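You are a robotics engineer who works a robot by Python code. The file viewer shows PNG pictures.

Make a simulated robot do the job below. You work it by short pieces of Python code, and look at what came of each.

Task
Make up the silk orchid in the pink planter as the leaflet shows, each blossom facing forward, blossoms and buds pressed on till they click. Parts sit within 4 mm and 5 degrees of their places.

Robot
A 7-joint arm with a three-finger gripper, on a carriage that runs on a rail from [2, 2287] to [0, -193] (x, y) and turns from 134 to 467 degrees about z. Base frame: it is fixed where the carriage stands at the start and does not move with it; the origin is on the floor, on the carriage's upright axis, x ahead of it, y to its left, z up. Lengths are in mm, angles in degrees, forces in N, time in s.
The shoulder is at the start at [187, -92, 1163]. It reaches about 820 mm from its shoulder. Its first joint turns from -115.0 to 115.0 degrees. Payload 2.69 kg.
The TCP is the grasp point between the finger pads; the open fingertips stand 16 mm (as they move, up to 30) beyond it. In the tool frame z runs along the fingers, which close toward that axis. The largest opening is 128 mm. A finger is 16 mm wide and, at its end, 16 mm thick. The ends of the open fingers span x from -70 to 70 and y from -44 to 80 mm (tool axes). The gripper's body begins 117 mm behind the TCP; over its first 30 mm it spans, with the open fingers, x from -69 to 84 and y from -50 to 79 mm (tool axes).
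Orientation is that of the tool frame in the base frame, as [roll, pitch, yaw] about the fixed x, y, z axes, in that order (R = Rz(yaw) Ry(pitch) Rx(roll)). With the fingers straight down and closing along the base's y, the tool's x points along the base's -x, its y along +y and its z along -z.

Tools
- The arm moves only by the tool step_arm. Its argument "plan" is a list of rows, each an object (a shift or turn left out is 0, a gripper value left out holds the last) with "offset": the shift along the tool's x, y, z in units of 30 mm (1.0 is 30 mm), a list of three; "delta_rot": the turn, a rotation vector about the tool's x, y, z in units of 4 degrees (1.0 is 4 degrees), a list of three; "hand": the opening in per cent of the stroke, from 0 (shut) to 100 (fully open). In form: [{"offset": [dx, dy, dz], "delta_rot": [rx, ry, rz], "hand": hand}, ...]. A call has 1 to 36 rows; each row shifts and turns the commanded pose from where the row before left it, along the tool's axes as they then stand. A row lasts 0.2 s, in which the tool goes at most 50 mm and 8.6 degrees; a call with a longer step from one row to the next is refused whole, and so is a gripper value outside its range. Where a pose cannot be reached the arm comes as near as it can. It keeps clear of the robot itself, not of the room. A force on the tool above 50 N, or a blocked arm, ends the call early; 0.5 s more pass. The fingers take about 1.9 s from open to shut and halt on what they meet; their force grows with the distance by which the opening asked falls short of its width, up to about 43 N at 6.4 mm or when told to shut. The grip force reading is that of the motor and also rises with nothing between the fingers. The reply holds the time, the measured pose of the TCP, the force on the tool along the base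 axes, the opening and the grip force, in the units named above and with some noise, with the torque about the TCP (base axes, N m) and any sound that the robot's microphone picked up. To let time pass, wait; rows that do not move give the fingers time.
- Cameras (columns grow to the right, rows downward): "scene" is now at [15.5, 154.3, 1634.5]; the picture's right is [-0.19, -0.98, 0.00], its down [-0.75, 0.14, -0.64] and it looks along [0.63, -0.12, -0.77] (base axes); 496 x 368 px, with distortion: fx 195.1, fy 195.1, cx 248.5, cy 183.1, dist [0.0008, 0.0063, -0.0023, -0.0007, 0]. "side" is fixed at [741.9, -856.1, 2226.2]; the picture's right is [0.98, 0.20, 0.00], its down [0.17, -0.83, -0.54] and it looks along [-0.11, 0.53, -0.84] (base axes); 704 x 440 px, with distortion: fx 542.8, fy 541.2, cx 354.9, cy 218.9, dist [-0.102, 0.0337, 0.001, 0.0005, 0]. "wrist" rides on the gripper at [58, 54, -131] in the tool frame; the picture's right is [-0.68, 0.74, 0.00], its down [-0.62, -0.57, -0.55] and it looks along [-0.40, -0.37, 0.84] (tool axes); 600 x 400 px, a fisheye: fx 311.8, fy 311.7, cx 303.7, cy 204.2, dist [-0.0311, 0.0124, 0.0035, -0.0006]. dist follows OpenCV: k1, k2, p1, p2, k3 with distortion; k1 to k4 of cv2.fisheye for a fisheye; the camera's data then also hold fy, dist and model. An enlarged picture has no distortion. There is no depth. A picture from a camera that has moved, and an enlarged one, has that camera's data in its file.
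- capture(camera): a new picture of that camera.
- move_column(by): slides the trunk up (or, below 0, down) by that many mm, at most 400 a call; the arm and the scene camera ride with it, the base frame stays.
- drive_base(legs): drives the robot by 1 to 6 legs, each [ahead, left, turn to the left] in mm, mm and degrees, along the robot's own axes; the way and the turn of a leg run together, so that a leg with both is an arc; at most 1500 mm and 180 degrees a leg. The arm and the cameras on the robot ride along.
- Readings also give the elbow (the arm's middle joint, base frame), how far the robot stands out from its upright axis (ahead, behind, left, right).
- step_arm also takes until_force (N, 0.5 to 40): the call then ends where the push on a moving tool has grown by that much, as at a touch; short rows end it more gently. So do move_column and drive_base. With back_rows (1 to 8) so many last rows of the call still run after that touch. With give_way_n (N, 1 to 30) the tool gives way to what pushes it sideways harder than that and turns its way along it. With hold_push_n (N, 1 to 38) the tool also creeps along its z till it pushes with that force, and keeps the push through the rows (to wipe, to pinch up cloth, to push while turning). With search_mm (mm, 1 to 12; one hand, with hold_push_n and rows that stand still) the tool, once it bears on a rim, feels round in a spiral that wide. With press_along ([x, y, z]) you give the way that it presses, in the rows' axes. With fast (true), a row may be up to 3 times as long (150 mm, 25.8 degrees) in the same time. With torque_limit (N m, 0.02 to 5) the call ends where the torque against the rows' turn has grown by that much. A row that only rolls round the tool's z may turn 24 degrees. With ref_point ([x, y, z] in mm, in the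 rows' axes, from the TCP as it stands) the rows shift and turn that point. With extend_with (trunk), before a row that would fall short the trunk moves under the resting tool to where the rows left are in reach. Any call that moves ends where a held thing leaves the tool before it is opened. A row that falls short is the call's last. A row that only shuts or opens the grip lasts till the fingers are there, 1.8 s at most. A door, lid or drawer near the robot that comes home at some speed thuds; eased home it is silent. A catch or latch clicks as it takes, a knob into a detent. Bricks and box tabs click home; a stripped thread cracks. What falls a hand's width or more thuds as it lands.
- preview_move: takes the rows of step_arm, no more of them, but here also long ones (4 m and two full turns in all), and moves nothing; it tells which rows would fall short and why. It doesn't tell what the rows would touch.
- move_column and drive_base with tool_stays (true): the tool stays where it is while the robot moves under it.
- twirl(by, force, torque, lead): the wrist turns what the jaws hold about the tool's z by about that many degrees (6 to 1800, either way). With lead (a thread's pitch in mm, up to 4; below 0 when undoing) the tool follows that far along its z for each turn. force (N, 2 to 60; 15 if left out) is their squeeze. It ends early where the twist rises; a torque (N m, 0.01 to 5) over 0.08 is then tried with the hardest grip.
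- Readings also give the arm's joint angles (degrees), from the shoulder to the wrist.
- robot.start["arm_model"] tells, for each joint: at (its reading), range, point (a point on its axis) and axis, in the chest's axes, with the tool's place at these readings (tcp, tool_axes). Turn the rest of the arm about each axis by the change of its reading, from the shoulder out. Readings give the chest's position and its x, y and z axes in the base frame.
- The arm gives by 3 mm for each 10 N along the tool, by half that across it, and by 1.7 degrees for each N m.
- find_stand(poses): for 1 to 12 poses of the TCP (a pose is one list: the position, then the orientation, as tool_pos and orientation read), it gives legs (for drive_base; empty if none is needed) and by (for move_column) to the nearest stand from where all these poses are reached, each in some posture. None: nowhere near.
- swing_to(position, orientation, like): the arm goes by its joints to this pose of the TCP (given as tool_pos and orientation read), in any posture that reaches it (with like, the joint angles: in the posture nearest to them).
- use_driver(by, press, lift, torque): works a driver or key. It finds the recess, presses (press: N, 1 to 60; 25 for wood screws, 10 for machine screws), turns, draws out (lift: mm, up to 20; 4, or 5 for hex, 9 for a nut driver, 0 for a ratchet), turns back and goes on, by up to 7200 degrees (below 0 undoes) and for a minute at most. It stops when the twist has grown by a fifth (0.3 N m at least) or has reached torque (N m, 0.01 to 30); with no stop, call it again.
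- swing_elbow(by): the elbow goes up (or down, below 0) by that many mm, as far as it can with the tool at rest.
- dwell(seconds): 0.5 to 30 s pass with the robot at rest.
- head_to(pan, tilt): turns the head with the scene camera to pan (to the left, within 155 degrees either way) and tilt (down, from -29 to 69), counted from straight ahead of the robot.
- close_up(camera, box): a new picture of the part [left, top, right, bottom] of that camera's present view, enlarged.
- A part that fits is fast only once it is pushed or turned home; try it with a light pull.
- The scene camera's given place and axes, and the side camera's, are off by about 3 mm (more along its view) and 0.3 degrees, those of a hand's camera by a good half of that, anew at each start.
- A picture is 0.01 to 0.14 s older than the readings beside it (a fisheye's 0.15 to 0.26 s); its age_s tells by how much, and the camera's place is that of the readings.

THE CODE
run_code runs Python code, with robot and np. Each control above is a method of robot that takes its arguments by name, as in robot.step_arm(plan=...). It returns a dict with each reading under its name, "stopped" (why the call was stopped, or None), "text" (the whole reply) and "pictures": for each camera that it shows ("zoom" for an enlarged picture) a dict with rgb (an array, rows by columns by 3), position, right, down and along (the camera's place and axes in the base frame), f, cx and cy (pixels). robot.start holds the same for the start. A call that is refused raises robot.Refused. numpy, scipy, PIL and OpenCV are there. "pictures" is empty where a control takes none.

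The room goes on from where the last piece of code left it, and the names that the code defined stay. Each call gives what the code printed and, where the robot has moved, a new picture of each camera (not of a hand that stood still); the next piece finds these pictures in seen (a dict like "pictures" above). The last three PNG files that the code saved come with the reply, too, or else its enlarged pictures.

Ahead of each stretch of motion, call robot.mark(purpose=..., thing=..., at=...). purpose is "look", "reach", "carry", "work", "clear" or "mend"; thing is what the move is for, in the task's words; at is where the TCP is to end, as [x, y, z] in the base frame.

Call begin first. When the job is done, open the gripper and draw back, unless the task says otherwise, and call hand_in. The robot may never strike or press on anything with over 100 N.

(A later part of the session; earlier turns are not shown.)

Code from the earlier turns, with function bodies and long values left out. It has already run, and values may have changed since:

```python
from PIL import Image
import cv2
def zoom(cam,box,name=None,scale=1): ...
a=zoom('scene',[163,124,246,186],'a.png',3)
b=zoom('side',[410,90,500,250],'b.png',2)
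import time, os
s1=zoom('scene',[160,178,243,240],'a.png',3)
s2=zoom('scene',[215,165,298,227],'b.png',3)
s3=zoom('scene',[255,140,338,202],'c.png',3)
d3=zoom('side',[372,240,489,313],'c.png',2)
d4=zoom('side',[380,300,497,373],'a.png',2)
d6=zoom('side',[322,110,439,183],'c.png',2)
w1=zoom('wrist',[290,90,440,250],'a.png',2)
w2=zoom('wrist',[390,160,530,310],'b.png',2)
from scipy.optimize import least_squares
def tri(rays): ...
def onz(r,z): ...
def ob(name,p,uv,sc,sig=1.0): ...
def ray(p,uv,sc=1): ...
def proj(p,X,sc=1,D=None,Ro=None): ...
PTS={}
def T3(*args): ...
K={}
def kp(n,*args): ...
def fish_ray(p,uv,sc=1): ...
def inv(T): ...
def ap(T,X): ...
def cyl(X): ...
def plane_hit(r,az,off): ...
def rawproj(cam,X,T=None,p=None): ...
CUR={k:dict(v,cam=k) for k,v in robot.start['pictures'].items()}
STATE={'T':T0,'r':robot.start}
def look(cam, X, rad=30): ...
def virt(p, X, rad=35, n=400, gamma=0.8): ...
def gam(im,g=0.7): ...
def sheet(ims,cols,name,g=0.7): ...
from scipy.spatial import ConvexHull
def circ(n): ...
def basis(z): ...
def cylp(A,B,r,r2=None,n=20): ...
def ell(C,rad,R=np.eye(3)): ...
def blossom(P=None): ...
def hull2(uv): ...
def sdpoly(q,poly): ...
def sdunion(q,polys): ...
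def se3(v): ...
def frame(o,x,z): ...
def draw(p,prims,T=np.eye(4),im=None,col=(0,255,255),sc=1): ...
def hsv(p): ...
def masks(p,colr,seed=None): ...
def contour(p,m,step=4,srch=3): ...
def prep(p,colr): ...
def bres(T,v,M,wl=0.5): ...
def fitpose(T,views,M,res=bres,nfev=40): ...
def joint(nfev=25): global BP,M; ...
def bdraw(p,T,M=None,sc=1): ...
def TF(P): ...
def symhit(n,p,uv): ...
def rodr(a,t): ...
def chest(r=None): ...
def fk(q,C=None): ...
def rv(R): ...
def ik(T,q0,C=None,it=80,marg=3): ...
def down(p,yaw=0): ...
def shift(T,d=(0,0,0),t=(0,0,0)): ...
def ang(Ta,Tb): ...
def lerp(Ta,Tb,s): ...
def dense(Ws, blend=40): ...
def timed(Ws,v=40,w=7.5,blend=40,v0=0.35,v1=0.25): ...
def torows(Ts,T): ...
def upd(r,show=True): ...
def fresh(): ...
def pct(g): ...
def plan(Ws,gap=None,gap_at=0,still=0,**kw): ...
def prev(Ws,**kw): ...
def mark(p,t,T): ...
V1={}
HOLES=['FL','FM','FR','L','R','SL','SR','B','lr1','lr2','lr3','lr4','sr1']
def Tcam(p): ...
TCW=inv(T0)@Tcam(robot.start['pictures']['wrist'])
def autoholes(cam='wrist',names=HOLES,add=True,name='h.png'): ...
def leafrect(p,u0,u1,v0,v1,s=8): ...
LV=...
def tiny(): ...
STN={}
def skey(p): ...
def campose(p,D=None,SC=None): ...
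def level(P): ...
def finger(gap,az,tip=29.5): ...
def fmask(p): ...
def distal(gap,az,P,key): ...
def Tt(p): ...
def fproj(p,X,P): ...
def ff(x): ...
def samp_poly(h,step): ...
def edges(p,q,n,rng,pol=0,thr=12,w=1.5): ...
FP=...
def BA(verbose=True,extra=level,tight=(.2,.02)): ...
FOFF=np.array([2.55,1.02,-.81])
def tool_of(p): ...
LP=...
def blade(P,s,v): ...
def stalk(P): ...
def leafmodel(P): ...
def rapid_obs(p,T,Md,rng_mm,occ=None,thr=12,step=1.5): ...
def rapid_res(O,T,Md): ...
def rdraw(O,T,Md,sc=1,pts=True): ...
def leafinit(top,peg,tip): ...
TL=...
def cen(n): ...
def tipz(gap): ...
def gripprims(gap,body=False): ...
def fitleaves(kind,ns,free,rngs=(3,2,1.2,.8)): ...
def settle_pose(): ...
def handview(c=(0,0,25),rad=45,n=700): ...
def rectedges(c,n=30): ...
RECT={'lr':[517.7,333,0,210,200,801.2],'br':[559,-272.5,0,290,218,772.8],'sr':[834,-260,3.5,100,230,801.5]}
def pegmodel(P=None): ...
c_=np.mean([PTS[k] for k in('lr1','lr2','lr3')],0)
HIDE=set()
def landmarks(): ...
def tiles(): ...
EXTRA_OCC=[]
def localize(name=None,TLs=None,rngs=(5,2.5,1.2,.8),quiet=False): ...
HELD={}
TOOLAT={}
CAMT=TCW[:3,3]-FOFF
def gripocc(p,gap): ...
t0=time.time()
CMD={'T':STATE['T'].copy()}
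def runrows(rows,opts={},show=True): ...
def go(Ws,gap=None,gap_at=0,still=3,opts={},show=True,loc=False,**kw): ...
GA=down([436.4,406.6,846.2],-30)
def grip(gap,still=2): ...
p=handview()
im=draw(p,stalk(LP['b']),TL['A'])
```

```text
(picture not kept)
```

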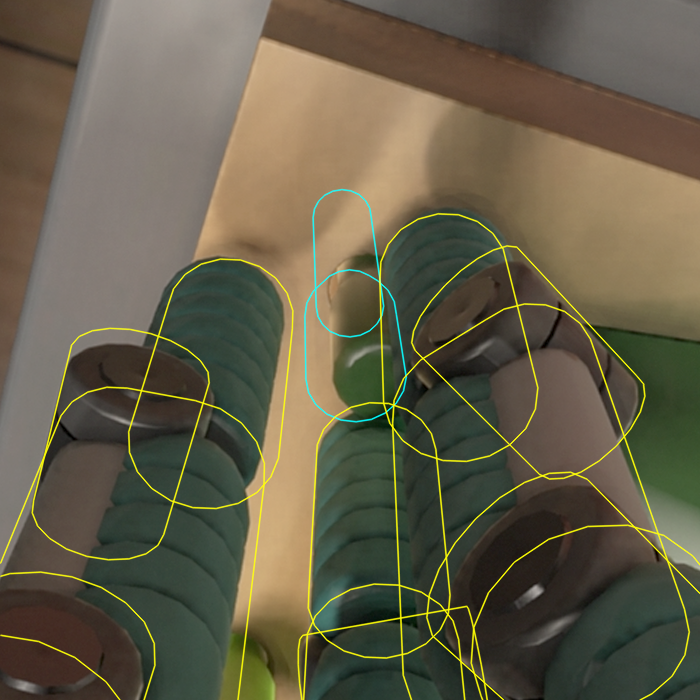

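```python
localize()
def sideview(cam,X,rad,n=500):
    p=look(cam,X,rad*1.1)
    if p is None: return None
    p=virt(p,X,rad,n);p['Ttool']=STATE['T'].copy();p['gap']=STATE['r']['finger_gap'];return p
def track(T,Md,views,rngs=(4,2.5,1.5,.8),prior=(3,5),C=None,thr=10,occ=True,quiet=False):
    Cc=np.eye(4)
    if C is not None: Cc[:3,3]=C
    T_=T;x=np.zeros(6);g=lambda x:T_@Cc@se3(x)@inv(Cc);ocs=[gripocc(p,p['gap'])+p.get('occ',[]) if (occ and 'gap' in p) else p.get('occ') for p in views]
    for rg in rngs:
        Os=[rapid_obs(p,g(x),Md,rg+(0.6 if p['cam']!='wrist' else 0),oc,thr=thr) for p,oc in zip(views,ocs)]
        s=least_squares(lambda x:np.concatenate([rapid_res(O,g(x),Md) for O in Os]+[x/np.repeat(prior,3)*2]),x,loss='cauchy',f_scale=max(1.5,rg*1.5),x_scale='jac',max_nfev=15);x=s.x
    sd=np.sqrt(np.diag(np.linalg.inv(s.jac.T@s.jac)))*2
    if not quiet: print('   track: moved',x,'sd',sd,'med',round(float(np.median(np.abs(s.fun))),2),'n',len(s.fun))
    return g(x),Os
def fitfingers(p,gap):
    # radius and lean of each fingertip
    out=[];T=TOOLAT.get(skey(p),None);T=tool_of(p) if T is None else T;Ro=campose(p);mm=165/p['f']
    for az in (90,210,330):
        x=np.array([gap,1.]);mk=lambda x:hull2(proj(p,ap(T,distal(x[0],az,dict(FP,dr=0,lean26=x[1],tip26=tipz(x[0])),'26')),Ro=Ro))
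        for rg in (2.5,1.2,.7):
            q,n=samp_poly(mk(x),.7/mm);u=np.array([np.cos(np.radians(az)),np.sin(np.radians(az)),0])*(x[0]/2+8);a_,b_=proj(p,ap(T,[u+[0,0,29-(24 if az==210 else 14)],u+[0,0,29]]))
            q,ok=edges(p,q,n,rg/mm,1,14);ok&=((q-a_)@(b_-a_)>0);q=q[ok]
            if len(q)<4: break
            x=least_squares(lambda x:np.r_[sdpoly(q,mk(x))*mm/.2,(x[1]-1)/2,(x[0]-gap)/6],x,loss='cauchy').x
        out.append((az,round(x[0],1),round(x[1],1),len(q)))
    return out
p=handview((0,0,30),35,700);print(fitfingers(p,17))
vs=[p,sideview('wrist',cen('A'),80,700),sideview('side',cen('A'),80),sideview('scene',cen('A'),80)]
TA,Os=track(TL['A'],leafmodel(LP['b']),vs);print(TA,inv(STATE['T'])@TA)
sheet([cv2.resize(rdraw(O,TA,leafmodel(LP['b'])),(600,600)) for O in Os],2,'a.png')
```

```text
seen-pose [432.43 406.88 846.37] sd [0.2  0.25 0.38] shift [-2.95 -1.63 -0.21] rot [-0.45  0.31  0.64] n 167 / 167 {'lr': 95, 'lr1': 24, 'lr2': 24, 'lr4': 24}
[(90, np.float64(16.9), np.float64(0.9), 26), (210, np.float64(18.0), np.float64(-1.1), 29), (330, np.float64(17.6), np.float64(1.6), 46)]
   track: moved [ 1.13 -0.17 -0.72 -0.07  0.28  0.79] sd [0.13 0.19 0.28 0.26 0.22 0.17] med 1.06 n 175
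[[  1.    -0.01   0.05 437.72]
 [  0.01   1.     0.   407.33]
 [ -0.05  -0.     1.   826.86]
 [  0.     0.     0.     1.  ]] [[-0.87  0.49 -0.04 -4.48]
 [ 0.49  0.87  0.02  3.05]
 [ 0.04  0.   -1.   19.49]
 [ 0.    0.    0.    1.  ]]
at 17 s; pictures: a.png
```

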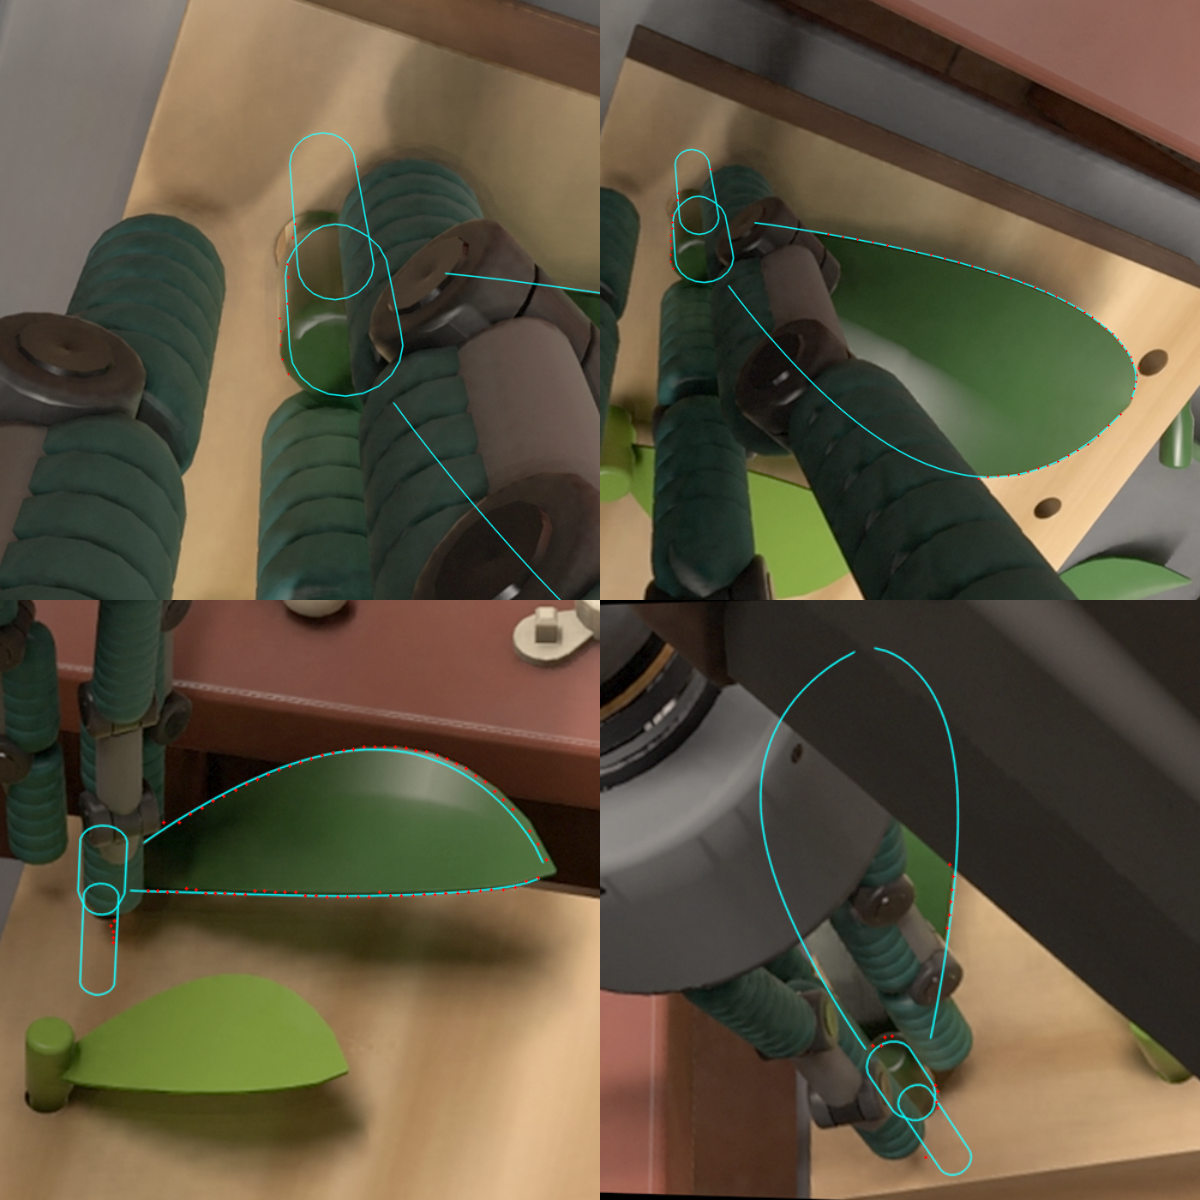

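```python
TL['A']=TA
G2=down([430.0,406.8,837.5],-30);mark('mend','big leaf',G2)
runrows([{'hand':pct(26)}],show=False)
STATE['T']=CMD['T'].copy()
go([shift(G2,[0,0,8]),G2],v=4,blend=3,loc=True)
p=handview((0,0,30),35,700);im=draw(p,stalk(LP['b']),TL['A']);sheet([im],1,'a.png')
```

```text
t 19.3 pos [431.5, 407.2, 837.1] ori [180.0, -0.3, 150.4] F [-0.4, -0.8, -0.6] M [0.03, -0.02, -0.01] gap 26.0 gf 0.1 q [-55.6, 11.4, 57.1, 96.1, -7.3, 30.9, 65.4] stop None {'mean force': [0.27, -0.33, 0.25], "joints allow a turn about the tool's z of": [120.0, -250.0]}
   seen-pose [427.53 406.71 836.42] sd [0.2  0.27 0.36] shift [-2.98 -0.74  0.16] rot [-0.03 -0.09  0.67] n 164 / 168 {'lr': 101, 'lr1': 20, 'lr2': 19, 'lr4': 24}
   pose [427.53 406.71 836.42] err [-2.47 -0.09 -1.08] [ 0.28 -0.01  0.93] vs cmd [-2.47 -0.09 -1.08]
at 19 s; pictures: scene, wrist, side, z.png, a.png
```

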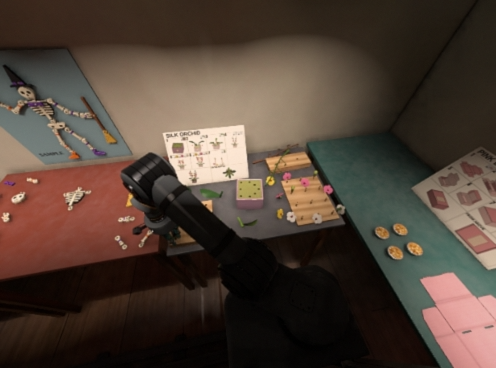

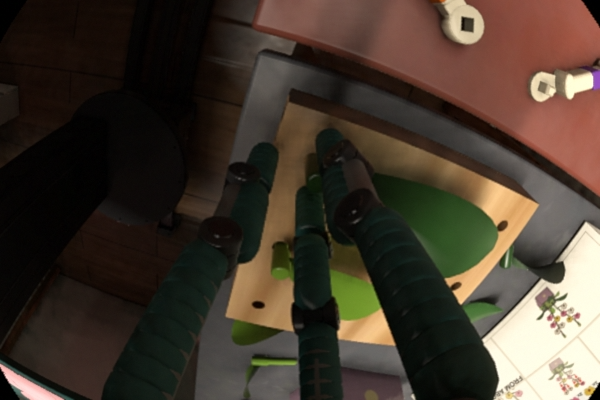

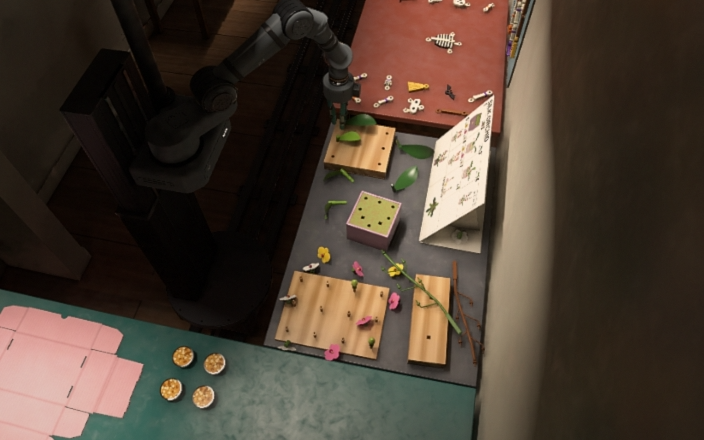

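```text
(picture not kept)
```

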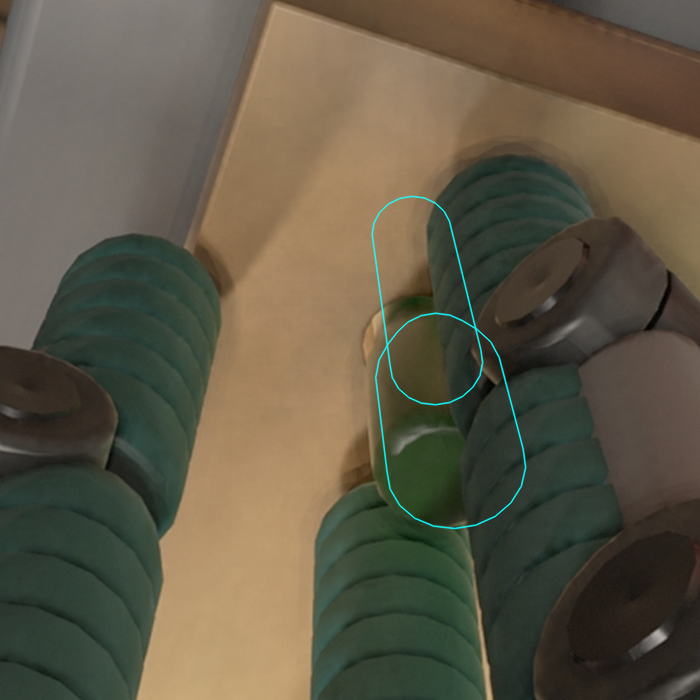

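```python
def fitrect(k,views,c0=None,rngs=(4,2,1)):
    c=np.array(RECT[k] if c0 is None else c0,float)
    for rg in rngs:
        ob_=[]
        for p in views:
            Ro=campose(p);mm=np.linalg.norm(c[[0,1,5]]-Ro[1])/p['f'];oc=gripocc(p,p['gap']) if 'gap' in p else None
            for j,e in enumerate(rectedges(c,45)):
                q=proj(p,e);t=q[-1]-q[0];n=np.array([t[1],-t[0]])/np.linalg.norm(t);n=n*np.sign(n@(q[0]-proj(p,c[[0,1,5]])));n=np.tile(n,(45,1))
                r,ok=edges(p,q,n,max(2.5,rg/mm),-1,20)
                if oc: ok&=sdunion(q,oc)>3/mm
                ob_.append((p,j,np.where(ok)[0],r[ok],n[ok],mm))
        def f(x):
            E=rectedges(np.r_[x,c[3:]],45);return np.concatenate([((proj(p,E[j][i])-q)*n).sum(1)*mm/.3 for p,j,i,q,n,mm in ob_])
        s=least_squares(f,c[:3],loss='cauchy',f_scale=max(1,rg));c[:3]=s.x
    return c,round(float(np.median(np.abs(s.fun))),2),len(s.fun)
print('before',fitrect('lr',[d6]))
pn=zoom('side',[322,110,439,183]);pn['cam']='side';pn['Ttool']=STATE['T'];pn['gap']=26
print('now',fitrect('lr',[pn]))
a_=cv2.cvtColor(d6['rgb'],cv2.COLOR_RGB2GRAY);b_=cv2.cvtColor(pn['rgb'],cv2.COLOR_RGB2GRAY)
Image.fromarray(np.stack([a_,b_,b_],-1)).save('a.png')
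```

```text
before (array([514.7 , 336.91,  -0.08, 210.  , 200.  , 801.2 ]), 0.51, 159)
now (array([516.94, 336.95,  -0.67, 210.  , 200.  , 801.2 ]), 0.5, 146)
at 19 s; pictures: a.png
```

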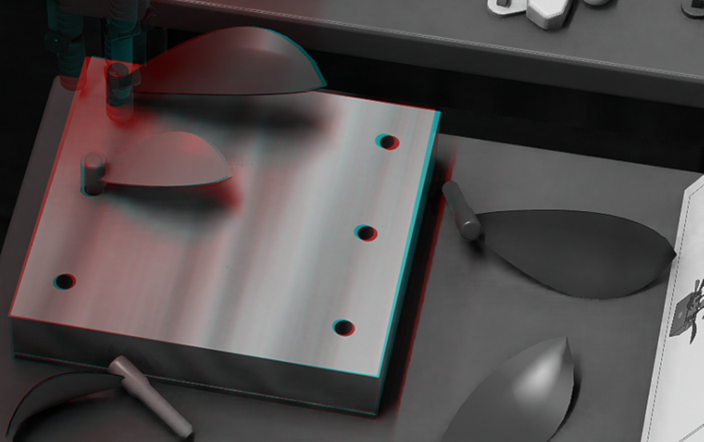

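```python
def T2(c): return se3([c[0],c[1],0,0,0,c[2]])
def moverect(k,c0,c1,pts=(),leaves=()):
    D=T2(c1)@inv(T2(c0));c=RECT[k].copy();c[:2]=ap(D,[c[0],c[1],0])[:2];c[2]+=c1[2]-c0[2];RECT[k]=c
    for n in pts: PTS[n]=ap(D,PTS[n])
    for n in leaves: TL[n]=D@TL[n]
    return D
D=moverect('lr',[514.7,336.91,-.08],[516.94,336.95,-.67],['lr1','lr2','lr3','lr4'],['A','a'])
STATE['T']=D@STATE['T'];print(STATE['T'][:3,3],TL['A'][:3,3])
G2=down([TL['A'][0,3]-.8-6.7,TL['A'][1,3]-.2,837.0],-30);CMD['T']=STATE['T'].copy()
rows=plan([G2],v=2)+[{'hand':pct(9)}]+[{'offset':[0,0,0]}]*2
runrows(rows)
p=handview((0,0,30),35,700);sheet([p['rgb']],1,'a.png')
```

```text
[430.5  407.64 836.42] [440.69 408.16 826.86]
t 21.4 pos [434.2, 408.5, 836.8] ori [-179.6, -0.1, 149.8] F [0.2, 0.3, -0.6] M [0.01, -0.03, -0.04] gap 16.5 gf 30.7 q [-55.6, 11.2, 57.5, 94.7, -8.3, 32.7, 66.2] stop None {'mean force': [-0.14, -0.16, 0.35], "joints allow a turn about the tool's z of": [120.0, -250.0]}
at 21 s; pictures: scene, wrist, side, z.png, a.png
```

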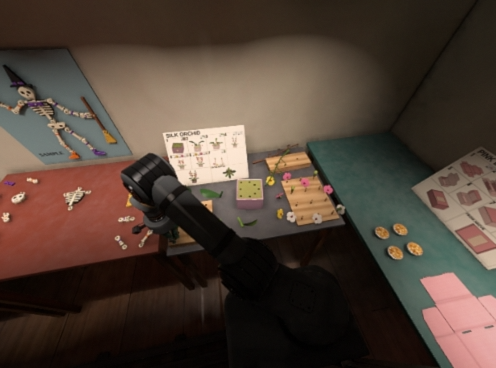

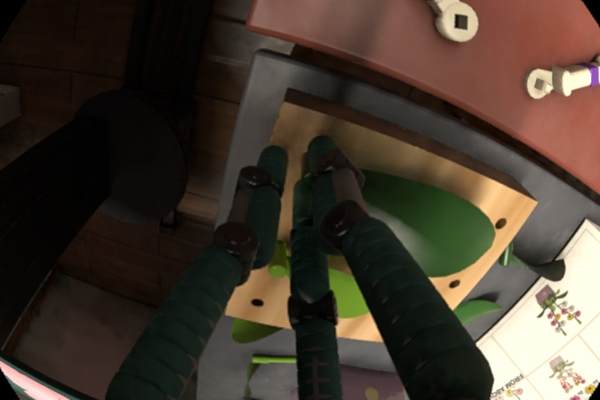

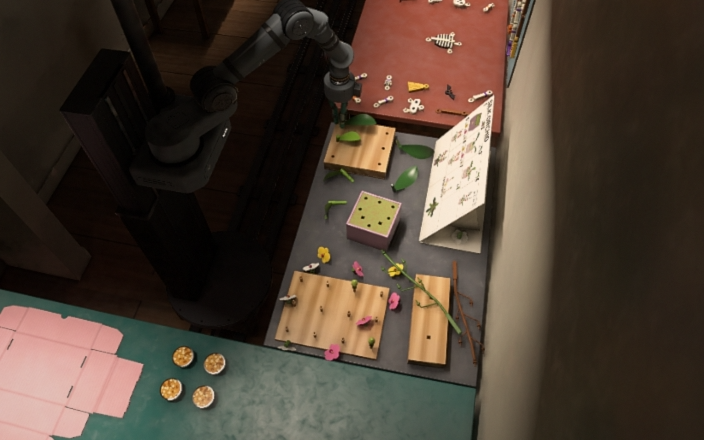

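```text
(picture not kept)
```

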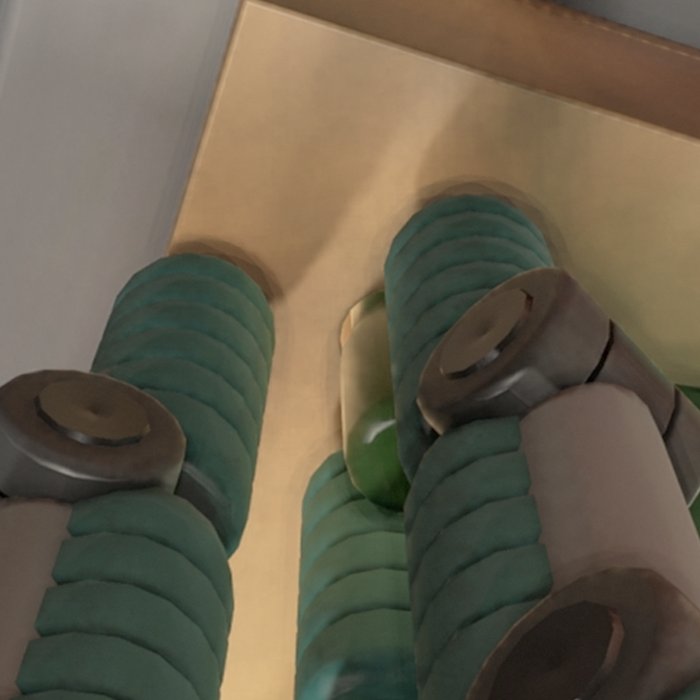

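```python
vs=[handview((0,0,30),35,700),sideview('wrist',cen('A'),80,700),sideview('side',cen('A'),80)]
localize();TA,Os=track(TL['A'],leafmodel(LP['b']),vs)
INH=inv(STATE['T'])@TA;print(INH)
PYAW=np.degrees(np.arctan2(*(PTS['L']-PTS['R'])[1::-1]));print(PYAW,np.degrees(np.arctan2(*(PTS['FM']-PTS['B'])[1::-1]))-90)
AZ={'L':0,'R':180,'FM':90,'FL':45,'FR':135,'B':270}
def leafat(h,dz): return se3([PTS[h][0],PTS[h][1],PTS[h][2]+59.6+dz,0,0,PYAW+AZ[h]])
Tt_=leafat('L',10)@inv(INH)
T1=shift(STATE['T'],[0,0,55]);W=[T1,shift(lerp(T1,Tt_,.25),[0,0,30]),shift(Tt_,[0,0,15]),Tt_]
prev(W);mark('carry','big leaf',leafat('L',-34)@inv(INH))
go(W,v=[15,40,40,15],blend=[12,60,12],loc=True)
def leafviews(T,big=True):
    c=ap(T,[55 if big else 35,0,-10]);vs=[sideview('wrist',ap(T,[0,0,-45]),35,600),sideview('wrist',c,80,700),sideview('side',ap(T,[40 if big else 25,0,-20]),85 if big else 65),sideview('scene',ap(T,[40 if big else 25,0,-20]),85 if big else 65)]
    return [v for v in vs if v is not None]
vs=leafviews(STATE['T']@INH);TA,Os=track(STATE['T']@INH,leafmodel(LP['b']),vs)
sheet([cv2.resize(rdraw(O,TA,leafmodel(LP['b'])),(600,600)) for O in Os],2,'a.png')
```

```text
seen-pose [432.8  408.43 837.52] sd [0.21 0.25 0.46] shift [ 1.19  0.15 -1.37] rot [ 0.02 -0.26  0.13] n 166 / 166 {'lr': 94, 'lr1': 24, 'lr2': 24, 'lr4': 24}
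   track: moved [-1.1   1.08  0.06 -0.15 -0.89 -1.09] sd [0.12 0.25 0.36 0.24 0.27 0.21] med 0.81 n 160
[[-0.88  0.48 -0.03 -5.46]
 [ 0.48  0.88  0.02  4.16]
 [ 0.03  0.   -1.   10.54]
 [ 0.    0.    0.    1.  ]]
-9.936468786747259 -9.911079723943203
15 rows: every row is in reach
t 25.7 pos [658.9, 28.4, 928.6] ori [179.1, 1.5, 141.4] F [0.4, -0.1, 0.3] M [-0.01, 0.03, -0.01] gap 16.5 gf 31.1 q [-15.5, 17.2, 50.3, 82.1, -14.4, 53.5, 23.0] stop None {'mean force': [0.42, 0.0, 0.03], "joints allow a turn about the tool's z of": [160.0, -200.0]}
   seen-pose [657.65  28.35 927.96] sd [0.06 0.08 0.2 ] shift [ 0.59  0.32 -0.58] rot [-0.13 -0.24  0.08] n 243 / 249 {'B': 11, 'FL': 24, 'FM': 24, 'FR': 24, 'L': 13, 'R': 24, 'SR': 21, 'br': 68, 'sr': 34}
   pose [657.65  28.35 927.96] err [ 0.45 -0.65 -1.39] [ 0.02 -0.07  0.21] vs cmd [-1.02 -0.54  0.31]
   track: moved [-0.54 -0.48  0.65 -0.46  0.24  0.27] sd [0.07 0.11 0.17 0.14 0.13 0.13] med 0.47 n 198
at 26 s; pictures: scene, wrist, side, z.png, a.png
```

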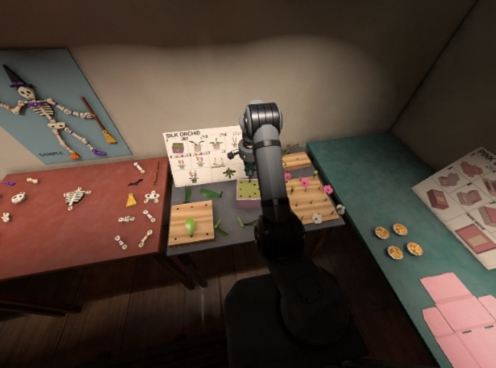

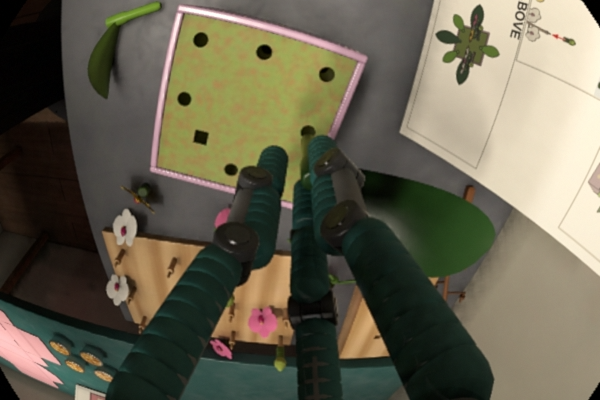

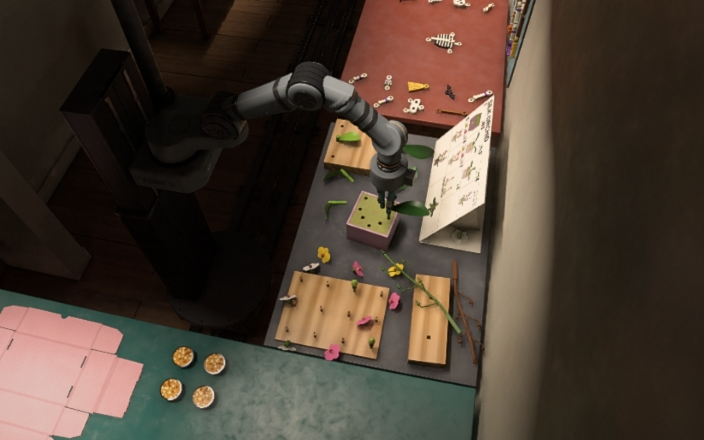

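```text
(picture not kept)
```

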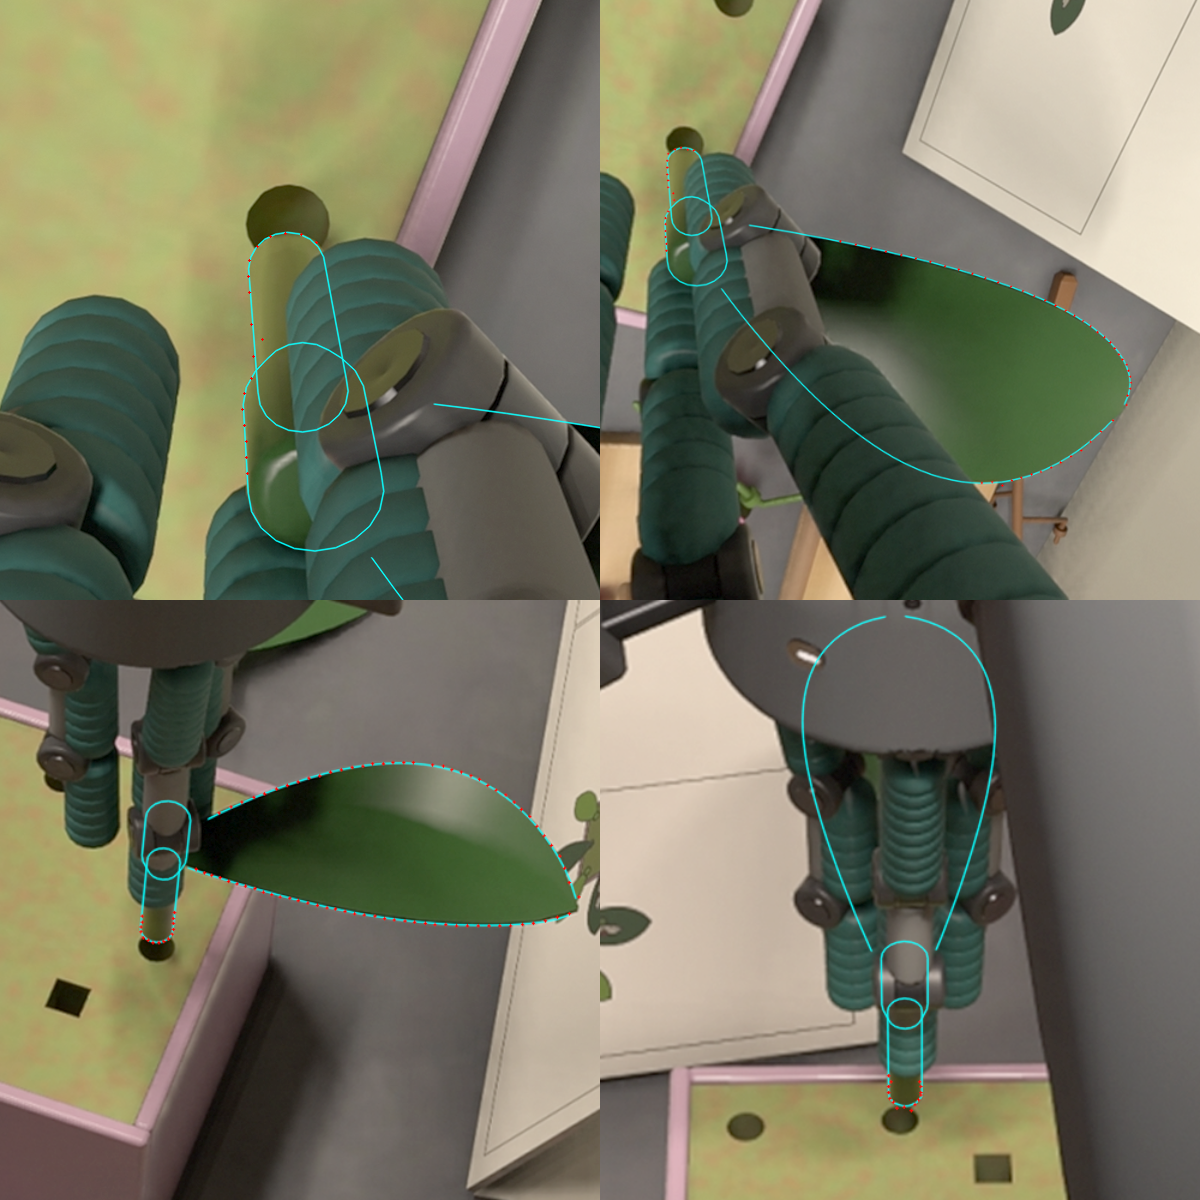

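```python
INH=inv(STATE['T'])@TA;print(ap(TA,[0,0,-59.6])-PTS['L'],np.degrees(rv(TA[:3,:3]@leafat('L',0)[:3,:3].T)))
for n in ['P1','Y1','W1','W2','P3','P4']:
    p=look('wrist',K[n],45)
    if p: V1[n+'c']=virt(p,K[n]-[0,0,5],38,400)
LV['c'].append(sideview('wrist',cen('c'),70,600))
def line(Ta,d,steps):
    # poses along the direction d, at the given distances
    d=np.asarray(d,float)/np.linalg.norm(d);return [shift(Ta,d*s) for s in steps]
Tb=leafat('L',0)@inv(INH)
Ts=[lerp(STATE['T'],shift(Tb,[0,0,4]),s) for s in(.4,.8,1)]+line(Tb,[0,0,-1],list(np.arange(-2,7,2))+list(np.arange(10,30,4))+list(np.arange(28,40.1,1.5)))
CMD['T']=STATE['T'].copy()
r=runrows(torows(Ts,STATE['T']),{'until_force':8});print(r['text'].split('\n')[-1]);print('depth',PTS['L'][2]-ap(STATE['T']@INH,[0,0,-59.6])[2])
```

```text
[-0.39 -1.42  9.27] [-0.39  0.24  0.48]
t 30.9 pos [657.8, 28.9, 883.3] ori [178.4, 1.3, 141.0] F [0.6, -0.3, 2.8] M [-0.01, -0.05, 0.0] gap 16.5 gf 30.8 q [-16.0, 17.9, 56.0, 82.4, -11.5, 46.0, 24.8] stop stopped in row 22: the force on the tool changed by as much as was asked; the commanded pose now lies on the row's line, as far along as the tool got {"joints allow a turn about the tool's z of": [160.0, -210.0], 'stopped in row 22': "the force on the tool changed by as much as was asked; the commanded pose now lies on the row's line, as far along as the tool got"}
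STOPPED stopped in row 22: the force on the tool changed by as much as was asked; the commanded pose now lies on the row's line, as far along as the tool got
stopped in row 22: the force on the tool changed by as much as was asked; the commanded pose now lies on the row's line, as far along as the tool got
depth 35.393996619377276
at 31 s; pictures: scene, wrist, side, z.png
```

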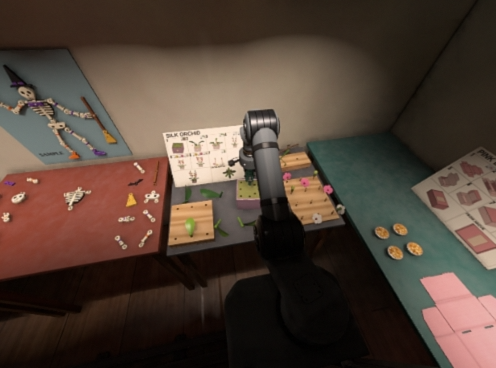

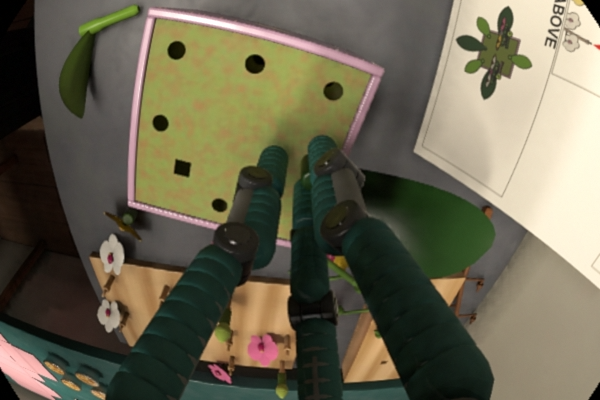

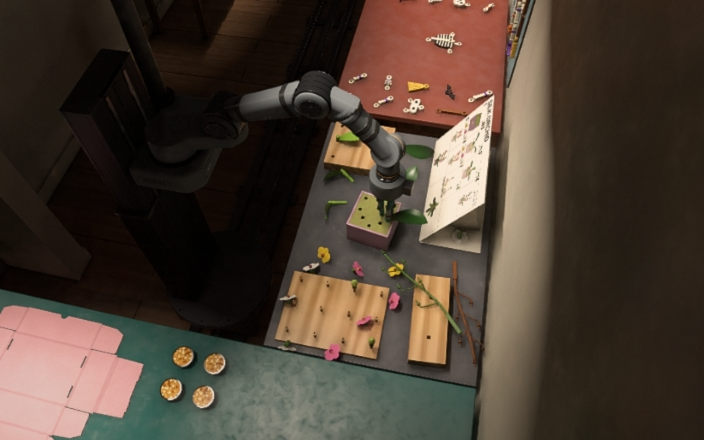

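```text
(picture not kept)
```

```python
localize();z0=STATE['T'][2,3];print('depth',PTS['L'][2]-ap(STATE['T']@INH,[0,0,-59.6])[2])
mark('work','big leaf',STATE['T'])
r=runrows(torows(line(STATE['T'],[0,0,-1],[1,2,3,3.8,3.8,3.8,3.8]),STATE['T']),{'until_force':14})
localize();vs=leafviews(STATE['T']@INH);TA,Os=track(STATE['T']@INH,leafmodel(LP['b']),vs)
def leafreport(T,h): 
    e=np.degrees(rv(T[:3,:3]@leafat(h,0)[:3,:3].T));print(h,'top-hole',T[:3,3]-PTS[h],'tip depth',PTS[h][2]-ap(T,[0,0,-59.6])[2],'rot err',e)
leafreport(TA,'L')
```

```text
seen-pose [657.87  29.81 883.37] sd [0.05 0.07 0.15] shift [-0.29 -0.07  0.08] rot [-0.04  0.08  0.15] n 265 / 275 {'B': 12, 'FL': 24, 'FM': 24, 'FR': 24, 'L': 4, 'R': 24, 'SR': 20, 'br': 63, 'sr': 70}
depth 35.32213160586423
t 32.4 pos [657.7, 29.1, 883.2] ori [178.6, 1.7, 140.6] F [-1.4, -1.0, 8.9] M [-0.04, -0.02, 0.02] gap 16.5 gf 31.0 q [-16.1, 18.0, 56.1, 82.5, -11.7, 45.7, 25.4] stop None {'mean force': [-0.76, -1.02, 8.84], "joints allow a turn about the tool's z of": [160.0, -210.0]}
   seen-pose [657.34  30.03 883.31] sd [0.05 0.07 0.16] shift [-0.51 -0.89 -0.92] rot [-0.04 -0.27  0.06] n 263 / 274 {'B': 11, 'FL': 24, 'FM': 24, 'FR': 24, 'L': 4, 'R': 24, 'SR': 20, 'br': 62, 'sr': 70}
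   track: moved [ 0.42  0.06 -0.48  0.04 -0.14 -0.2 ] sd [0.1  0.19 0.34 0.26 0.24 0.18] med 0.8 n 157
L top-hole [ 0.05  0.64 23.79] tip depth 35.80464189424333 rot err [-0.03 -0.4  -0.38]
at 32 s; pictures: scene, wrist, side, z.png
```

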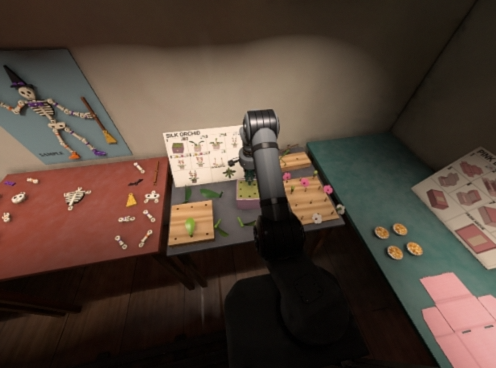

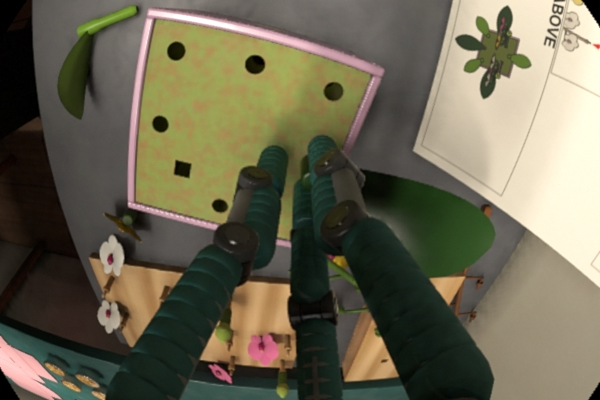

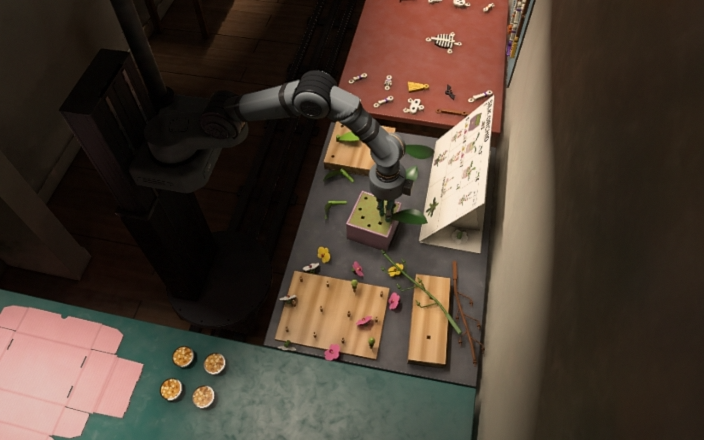

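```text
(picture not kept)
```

```python
TL['A']=TA
Tn=STATE['T'];F,PJ,AJ=fk(STATE['r']['joint angles'])
ims=[]
for cam in('side','scene'):
    p=sideview(cam,ap(Tn,[0,0,-170]),230,900)
    im=draw(p,[cylp([0,0,-117],[0,0,-185],50),cylp([0,0,-185],[0,0,-215],36),ell([58,54,-140],[25,25,25]),ell([0,0,-280],[50,50,50])],Tn)
    draw(p,[cylp(PJ[4],PJ[5],42)],np.eye(4),im,(255,255,0));draw(p,gripprims(17),Tn,im,(255,0,255));ims.append(im)
sheet(ims,2,'a.png',.55)
t1=zoom('side',[255,300,372,373]);t1['cam']='side'
print('teal corner',T3((s3,(925,44),3),(w2,(341,1061),2)))
```

```text
teal corner (array([ 977.14, -421.16,  798.17]), [0.38, 0.38])
at 32 s; pictures: a.png
```

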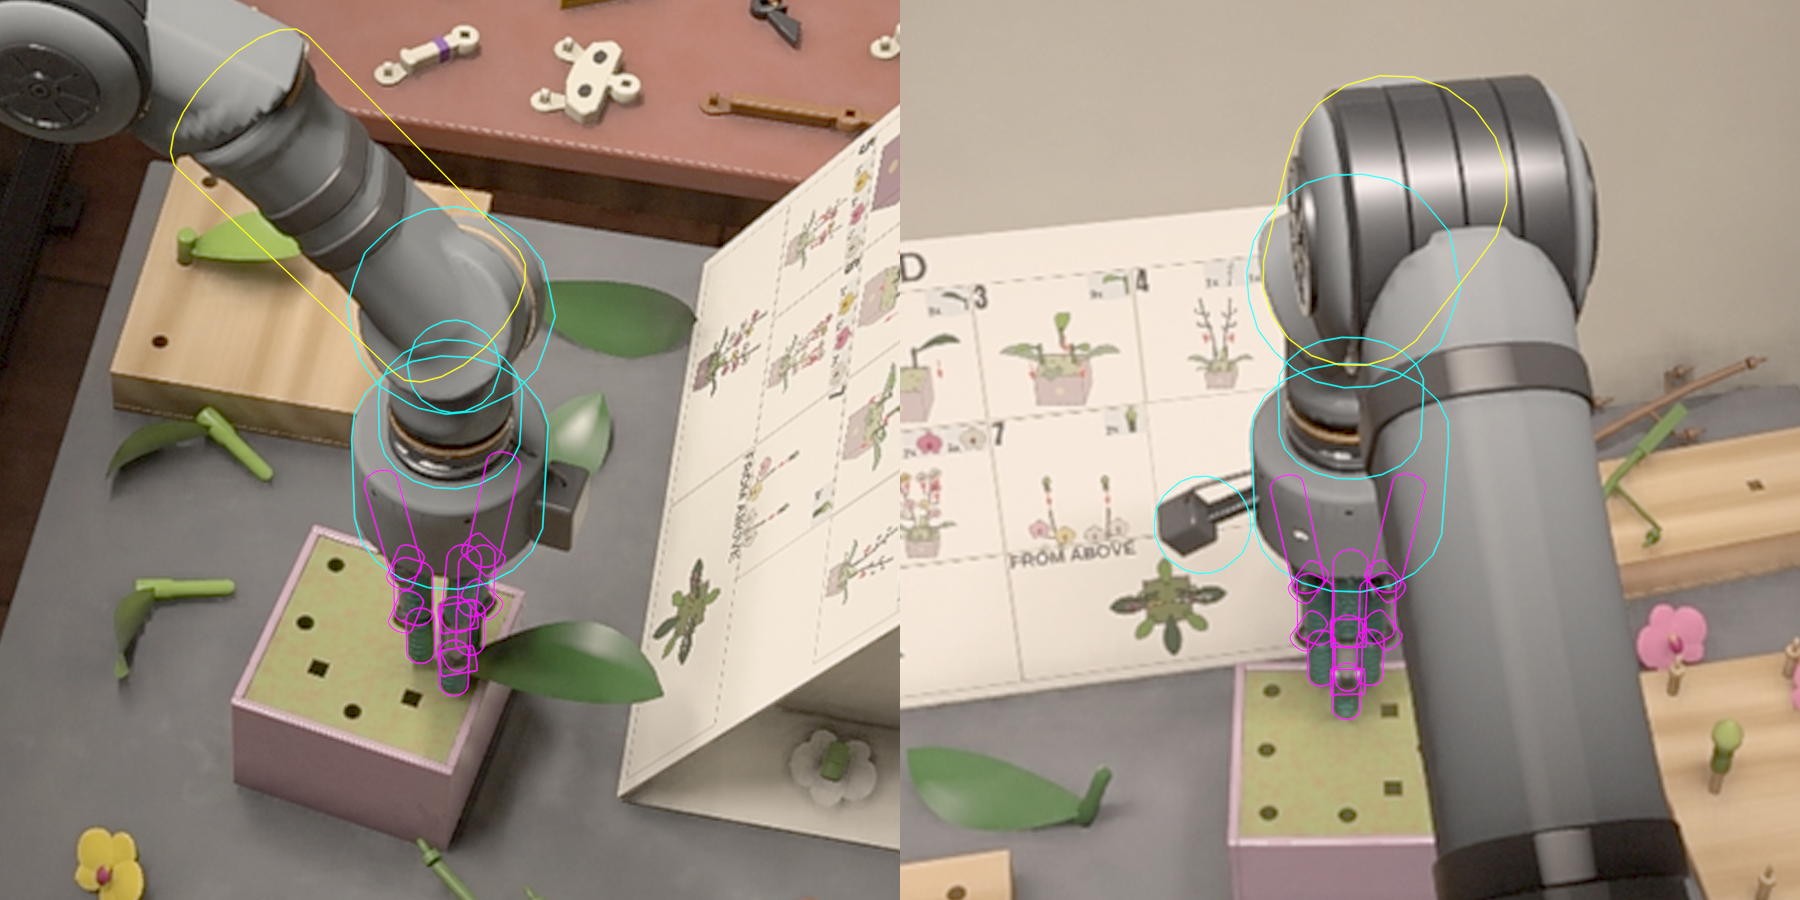

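```python
from scipy.spatial import cKDTree
print('red corner',tri([ray(b,(28,95),2),ray(virt(look('scene',[400,470,830],60),[400,470,830],60,100),(50,50))]))
for n,args in dict(leaflet_br=((s2,(604,229),3),(d3,(562,22),2)),leaflet_tr=((a,(1445,17),3),(b,(861,629),2)),leaflet_tl=((a,(0,163),3),(b,(921,29),2)),leaflet_bl=((s1,(284,167),3),(b,(598,290),2)),tab1=((s3,(850,123),3),(w2,(355,972),2))).items(): kp(n,*args)
print('table corners',onz(ray(d6,(110,152),2),761),onz(ray(w1,(66,520),2),761),'tent floor',onz(ray(d3,(1298,162),2),763),'prop',onz(ray(b,(833,775),2),763),onz(ray(b,(680,749),2),763))
print('stem rack foot',T3((s3,(977,476),3),(d4,(330,764),2),(w2,(185,722),2)))
def leafcloud(P):
    s,v=np.meshgrid(np.linspace(0,1,50),np.linspace(-1,1,21));B=blade(P,s.ravel(),v.ravel());return B
# put the midrib about 2.5 mm under the edges
for kk in 'sb':
    P=LP[kk];s=np.linspace(.03,1,60);E=blade(P,s,1+0*s);free=['zb','zt','h','h3'];P2=dict(P,k=.12)
    x=least_squares(lambda x:blade(dict(P2,**dict(zip(free,x))),s,1+0*s)[:,2]-E[:,2],[P[k] for k in free]);P2.update(zip(free,x.x));print(kk,np.abs(x.fun).max(),{k:round(float(P2[k]),1) for k in free});P['mid']=P2
    print(np.c_[E[::6,0],E[::6,1],E[::6,2]].T)
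Pb=LP['b'];V=np.r_[leafcloud(Pb['mid']),np.concatenate(stalk(Pb))];V=V[ConvexHull(V).vertices]
def settle(d,com):
    d=np.array(d,float);d/=np.linalg.norm(d)
    for i in range(4000):
        h=(V-com)@d;w=np.exp((h-h.max())/.08);c=(w@(V-com))/w.sum();g=c-d*(c@d);d=d-g*2e-4;d/=np.linalg.norm(d)
    return d,round(float(((V-com)@d).max()),1)
print('C down in leaf frame',-TL['C'][2,:3],'B',-TL['B'][2,:3])
for com in ([25,0,-9],[32,0,-5.4],[43,0,1.4],[52,0,7]):
    print(com,[(e,settle([0,-np.cos(np.radians(e)),np.sin(np.radians(e))],np.array(com))[0].round(2).tolist()) for e in (-20,0,10,20,30,40)])
```

```text
red corner (array([391.69, 462.24, 840.23]), [3.48, 3.48])
leaflet_br [766.8   14.65 766.15] [0.58, 0.58]
leaflet_tr [ 918.1    12.8  1025.44] [0.37, 0.37]
leaflet_tl [ 921.7   432.77 1025.72] [0.04, 0.04]
leaflet_bl [770.94 433.66 765.9 ] [0.27, 0.27]
tab1 [ 977.29 -399.35  763.47] [0.27, 0.27]
table corners [386.11 453.8  761.  ] [ 386.79 -401.1   761.  ] tent floor [958.83  13.36 763.  ] prop [948.58  96.76 763.  ] [859.68  96.87 763.  ]
stem rack foot (array([ 789.9 , -375.64,  763.94]), [0.56, 0.52, 0.93])
s 0.8587832435434963 {'zb': -13.8, 'zt': 7.2, 'h': 12.3, 'h3': 4.4}
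[[  4.7   12.22  19.74  27.25  34.77  42.29  49.8   57.32  64.84  72.35]
 [  6.09  10.71  14.47  17.49  19.61  20.63  20.31  18.47  14.9    9.19]
 [-11.45  -4.98   0.57   5.29   9.12  11.94  13.65  14.16  13.35  11.03]]
b 0.1739367194759538 {'zb': -14.4, 'zt': 17.7, 'h': 17.7, 'h3': 5.4}
[[  5.89  17.32  28.75  40.17  51.6   63.02  74.45  85.87  97.3  108.73]
 [  6.78  13.1   18.26  22.41  25.35  26.77  26.41  24.01  19.32  11.84]
 [-10.78  -1.62   6.53  13.54  19.25  23.48  26.09  26.9   25.76  22.5 ]]
C down in leaf frame [ 0.18 -0.9  -0.4 ] B [-0.33 -0.    0.94]
[25, 0, -9] [(-20, [-0.34, -0.94, -0.04]), (0, [-0.34, -0.94, -0.04]), (10, [-0.34, -0.94, -0.04]), (20, [-0.34, -0.94, -0.04]), (30, [-0.34, -0.94, -0.04]), (40, [-0.34, -0.94, -0.04])]
[32, 0, -5.4] [(-20, [-0.27, -0.96, -0.09]), (0, [-0.27, -0.96, -0.08]), (10, [-0.27, -0.96, -0.08]), (20, [-0.27, -0.96, -0.08]), (30, [-0.27, -0.96, -0.09]), (40, [-0.27, -0.96, -0.08])]
[43, 0, 1.4] [(-20, [0.17, -0.91, -0.39]), (0, [0.17, -0.91, -0.39]), (10, [0.17, -0.91, -0.39]), (20, [0.17, -0.91, -0.39]), (30, [0.17, -0.91, -0.38]), (40, [-0.32, 0.0, 0.95])]
[52, 0, 7] [(-20, [0.26, -0.85, -0.46]), (0, [0.27, -0.85, -0.45]), (10, [0.27, -0.85, -0.45]), (20, [0.25, -0.85, -0.46]), (30, [-0.33, -0.0, 0.95]), (40, [-0.33, -0.0, 0.95])]
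at 32 s; pictures: 446_zoom.png
```

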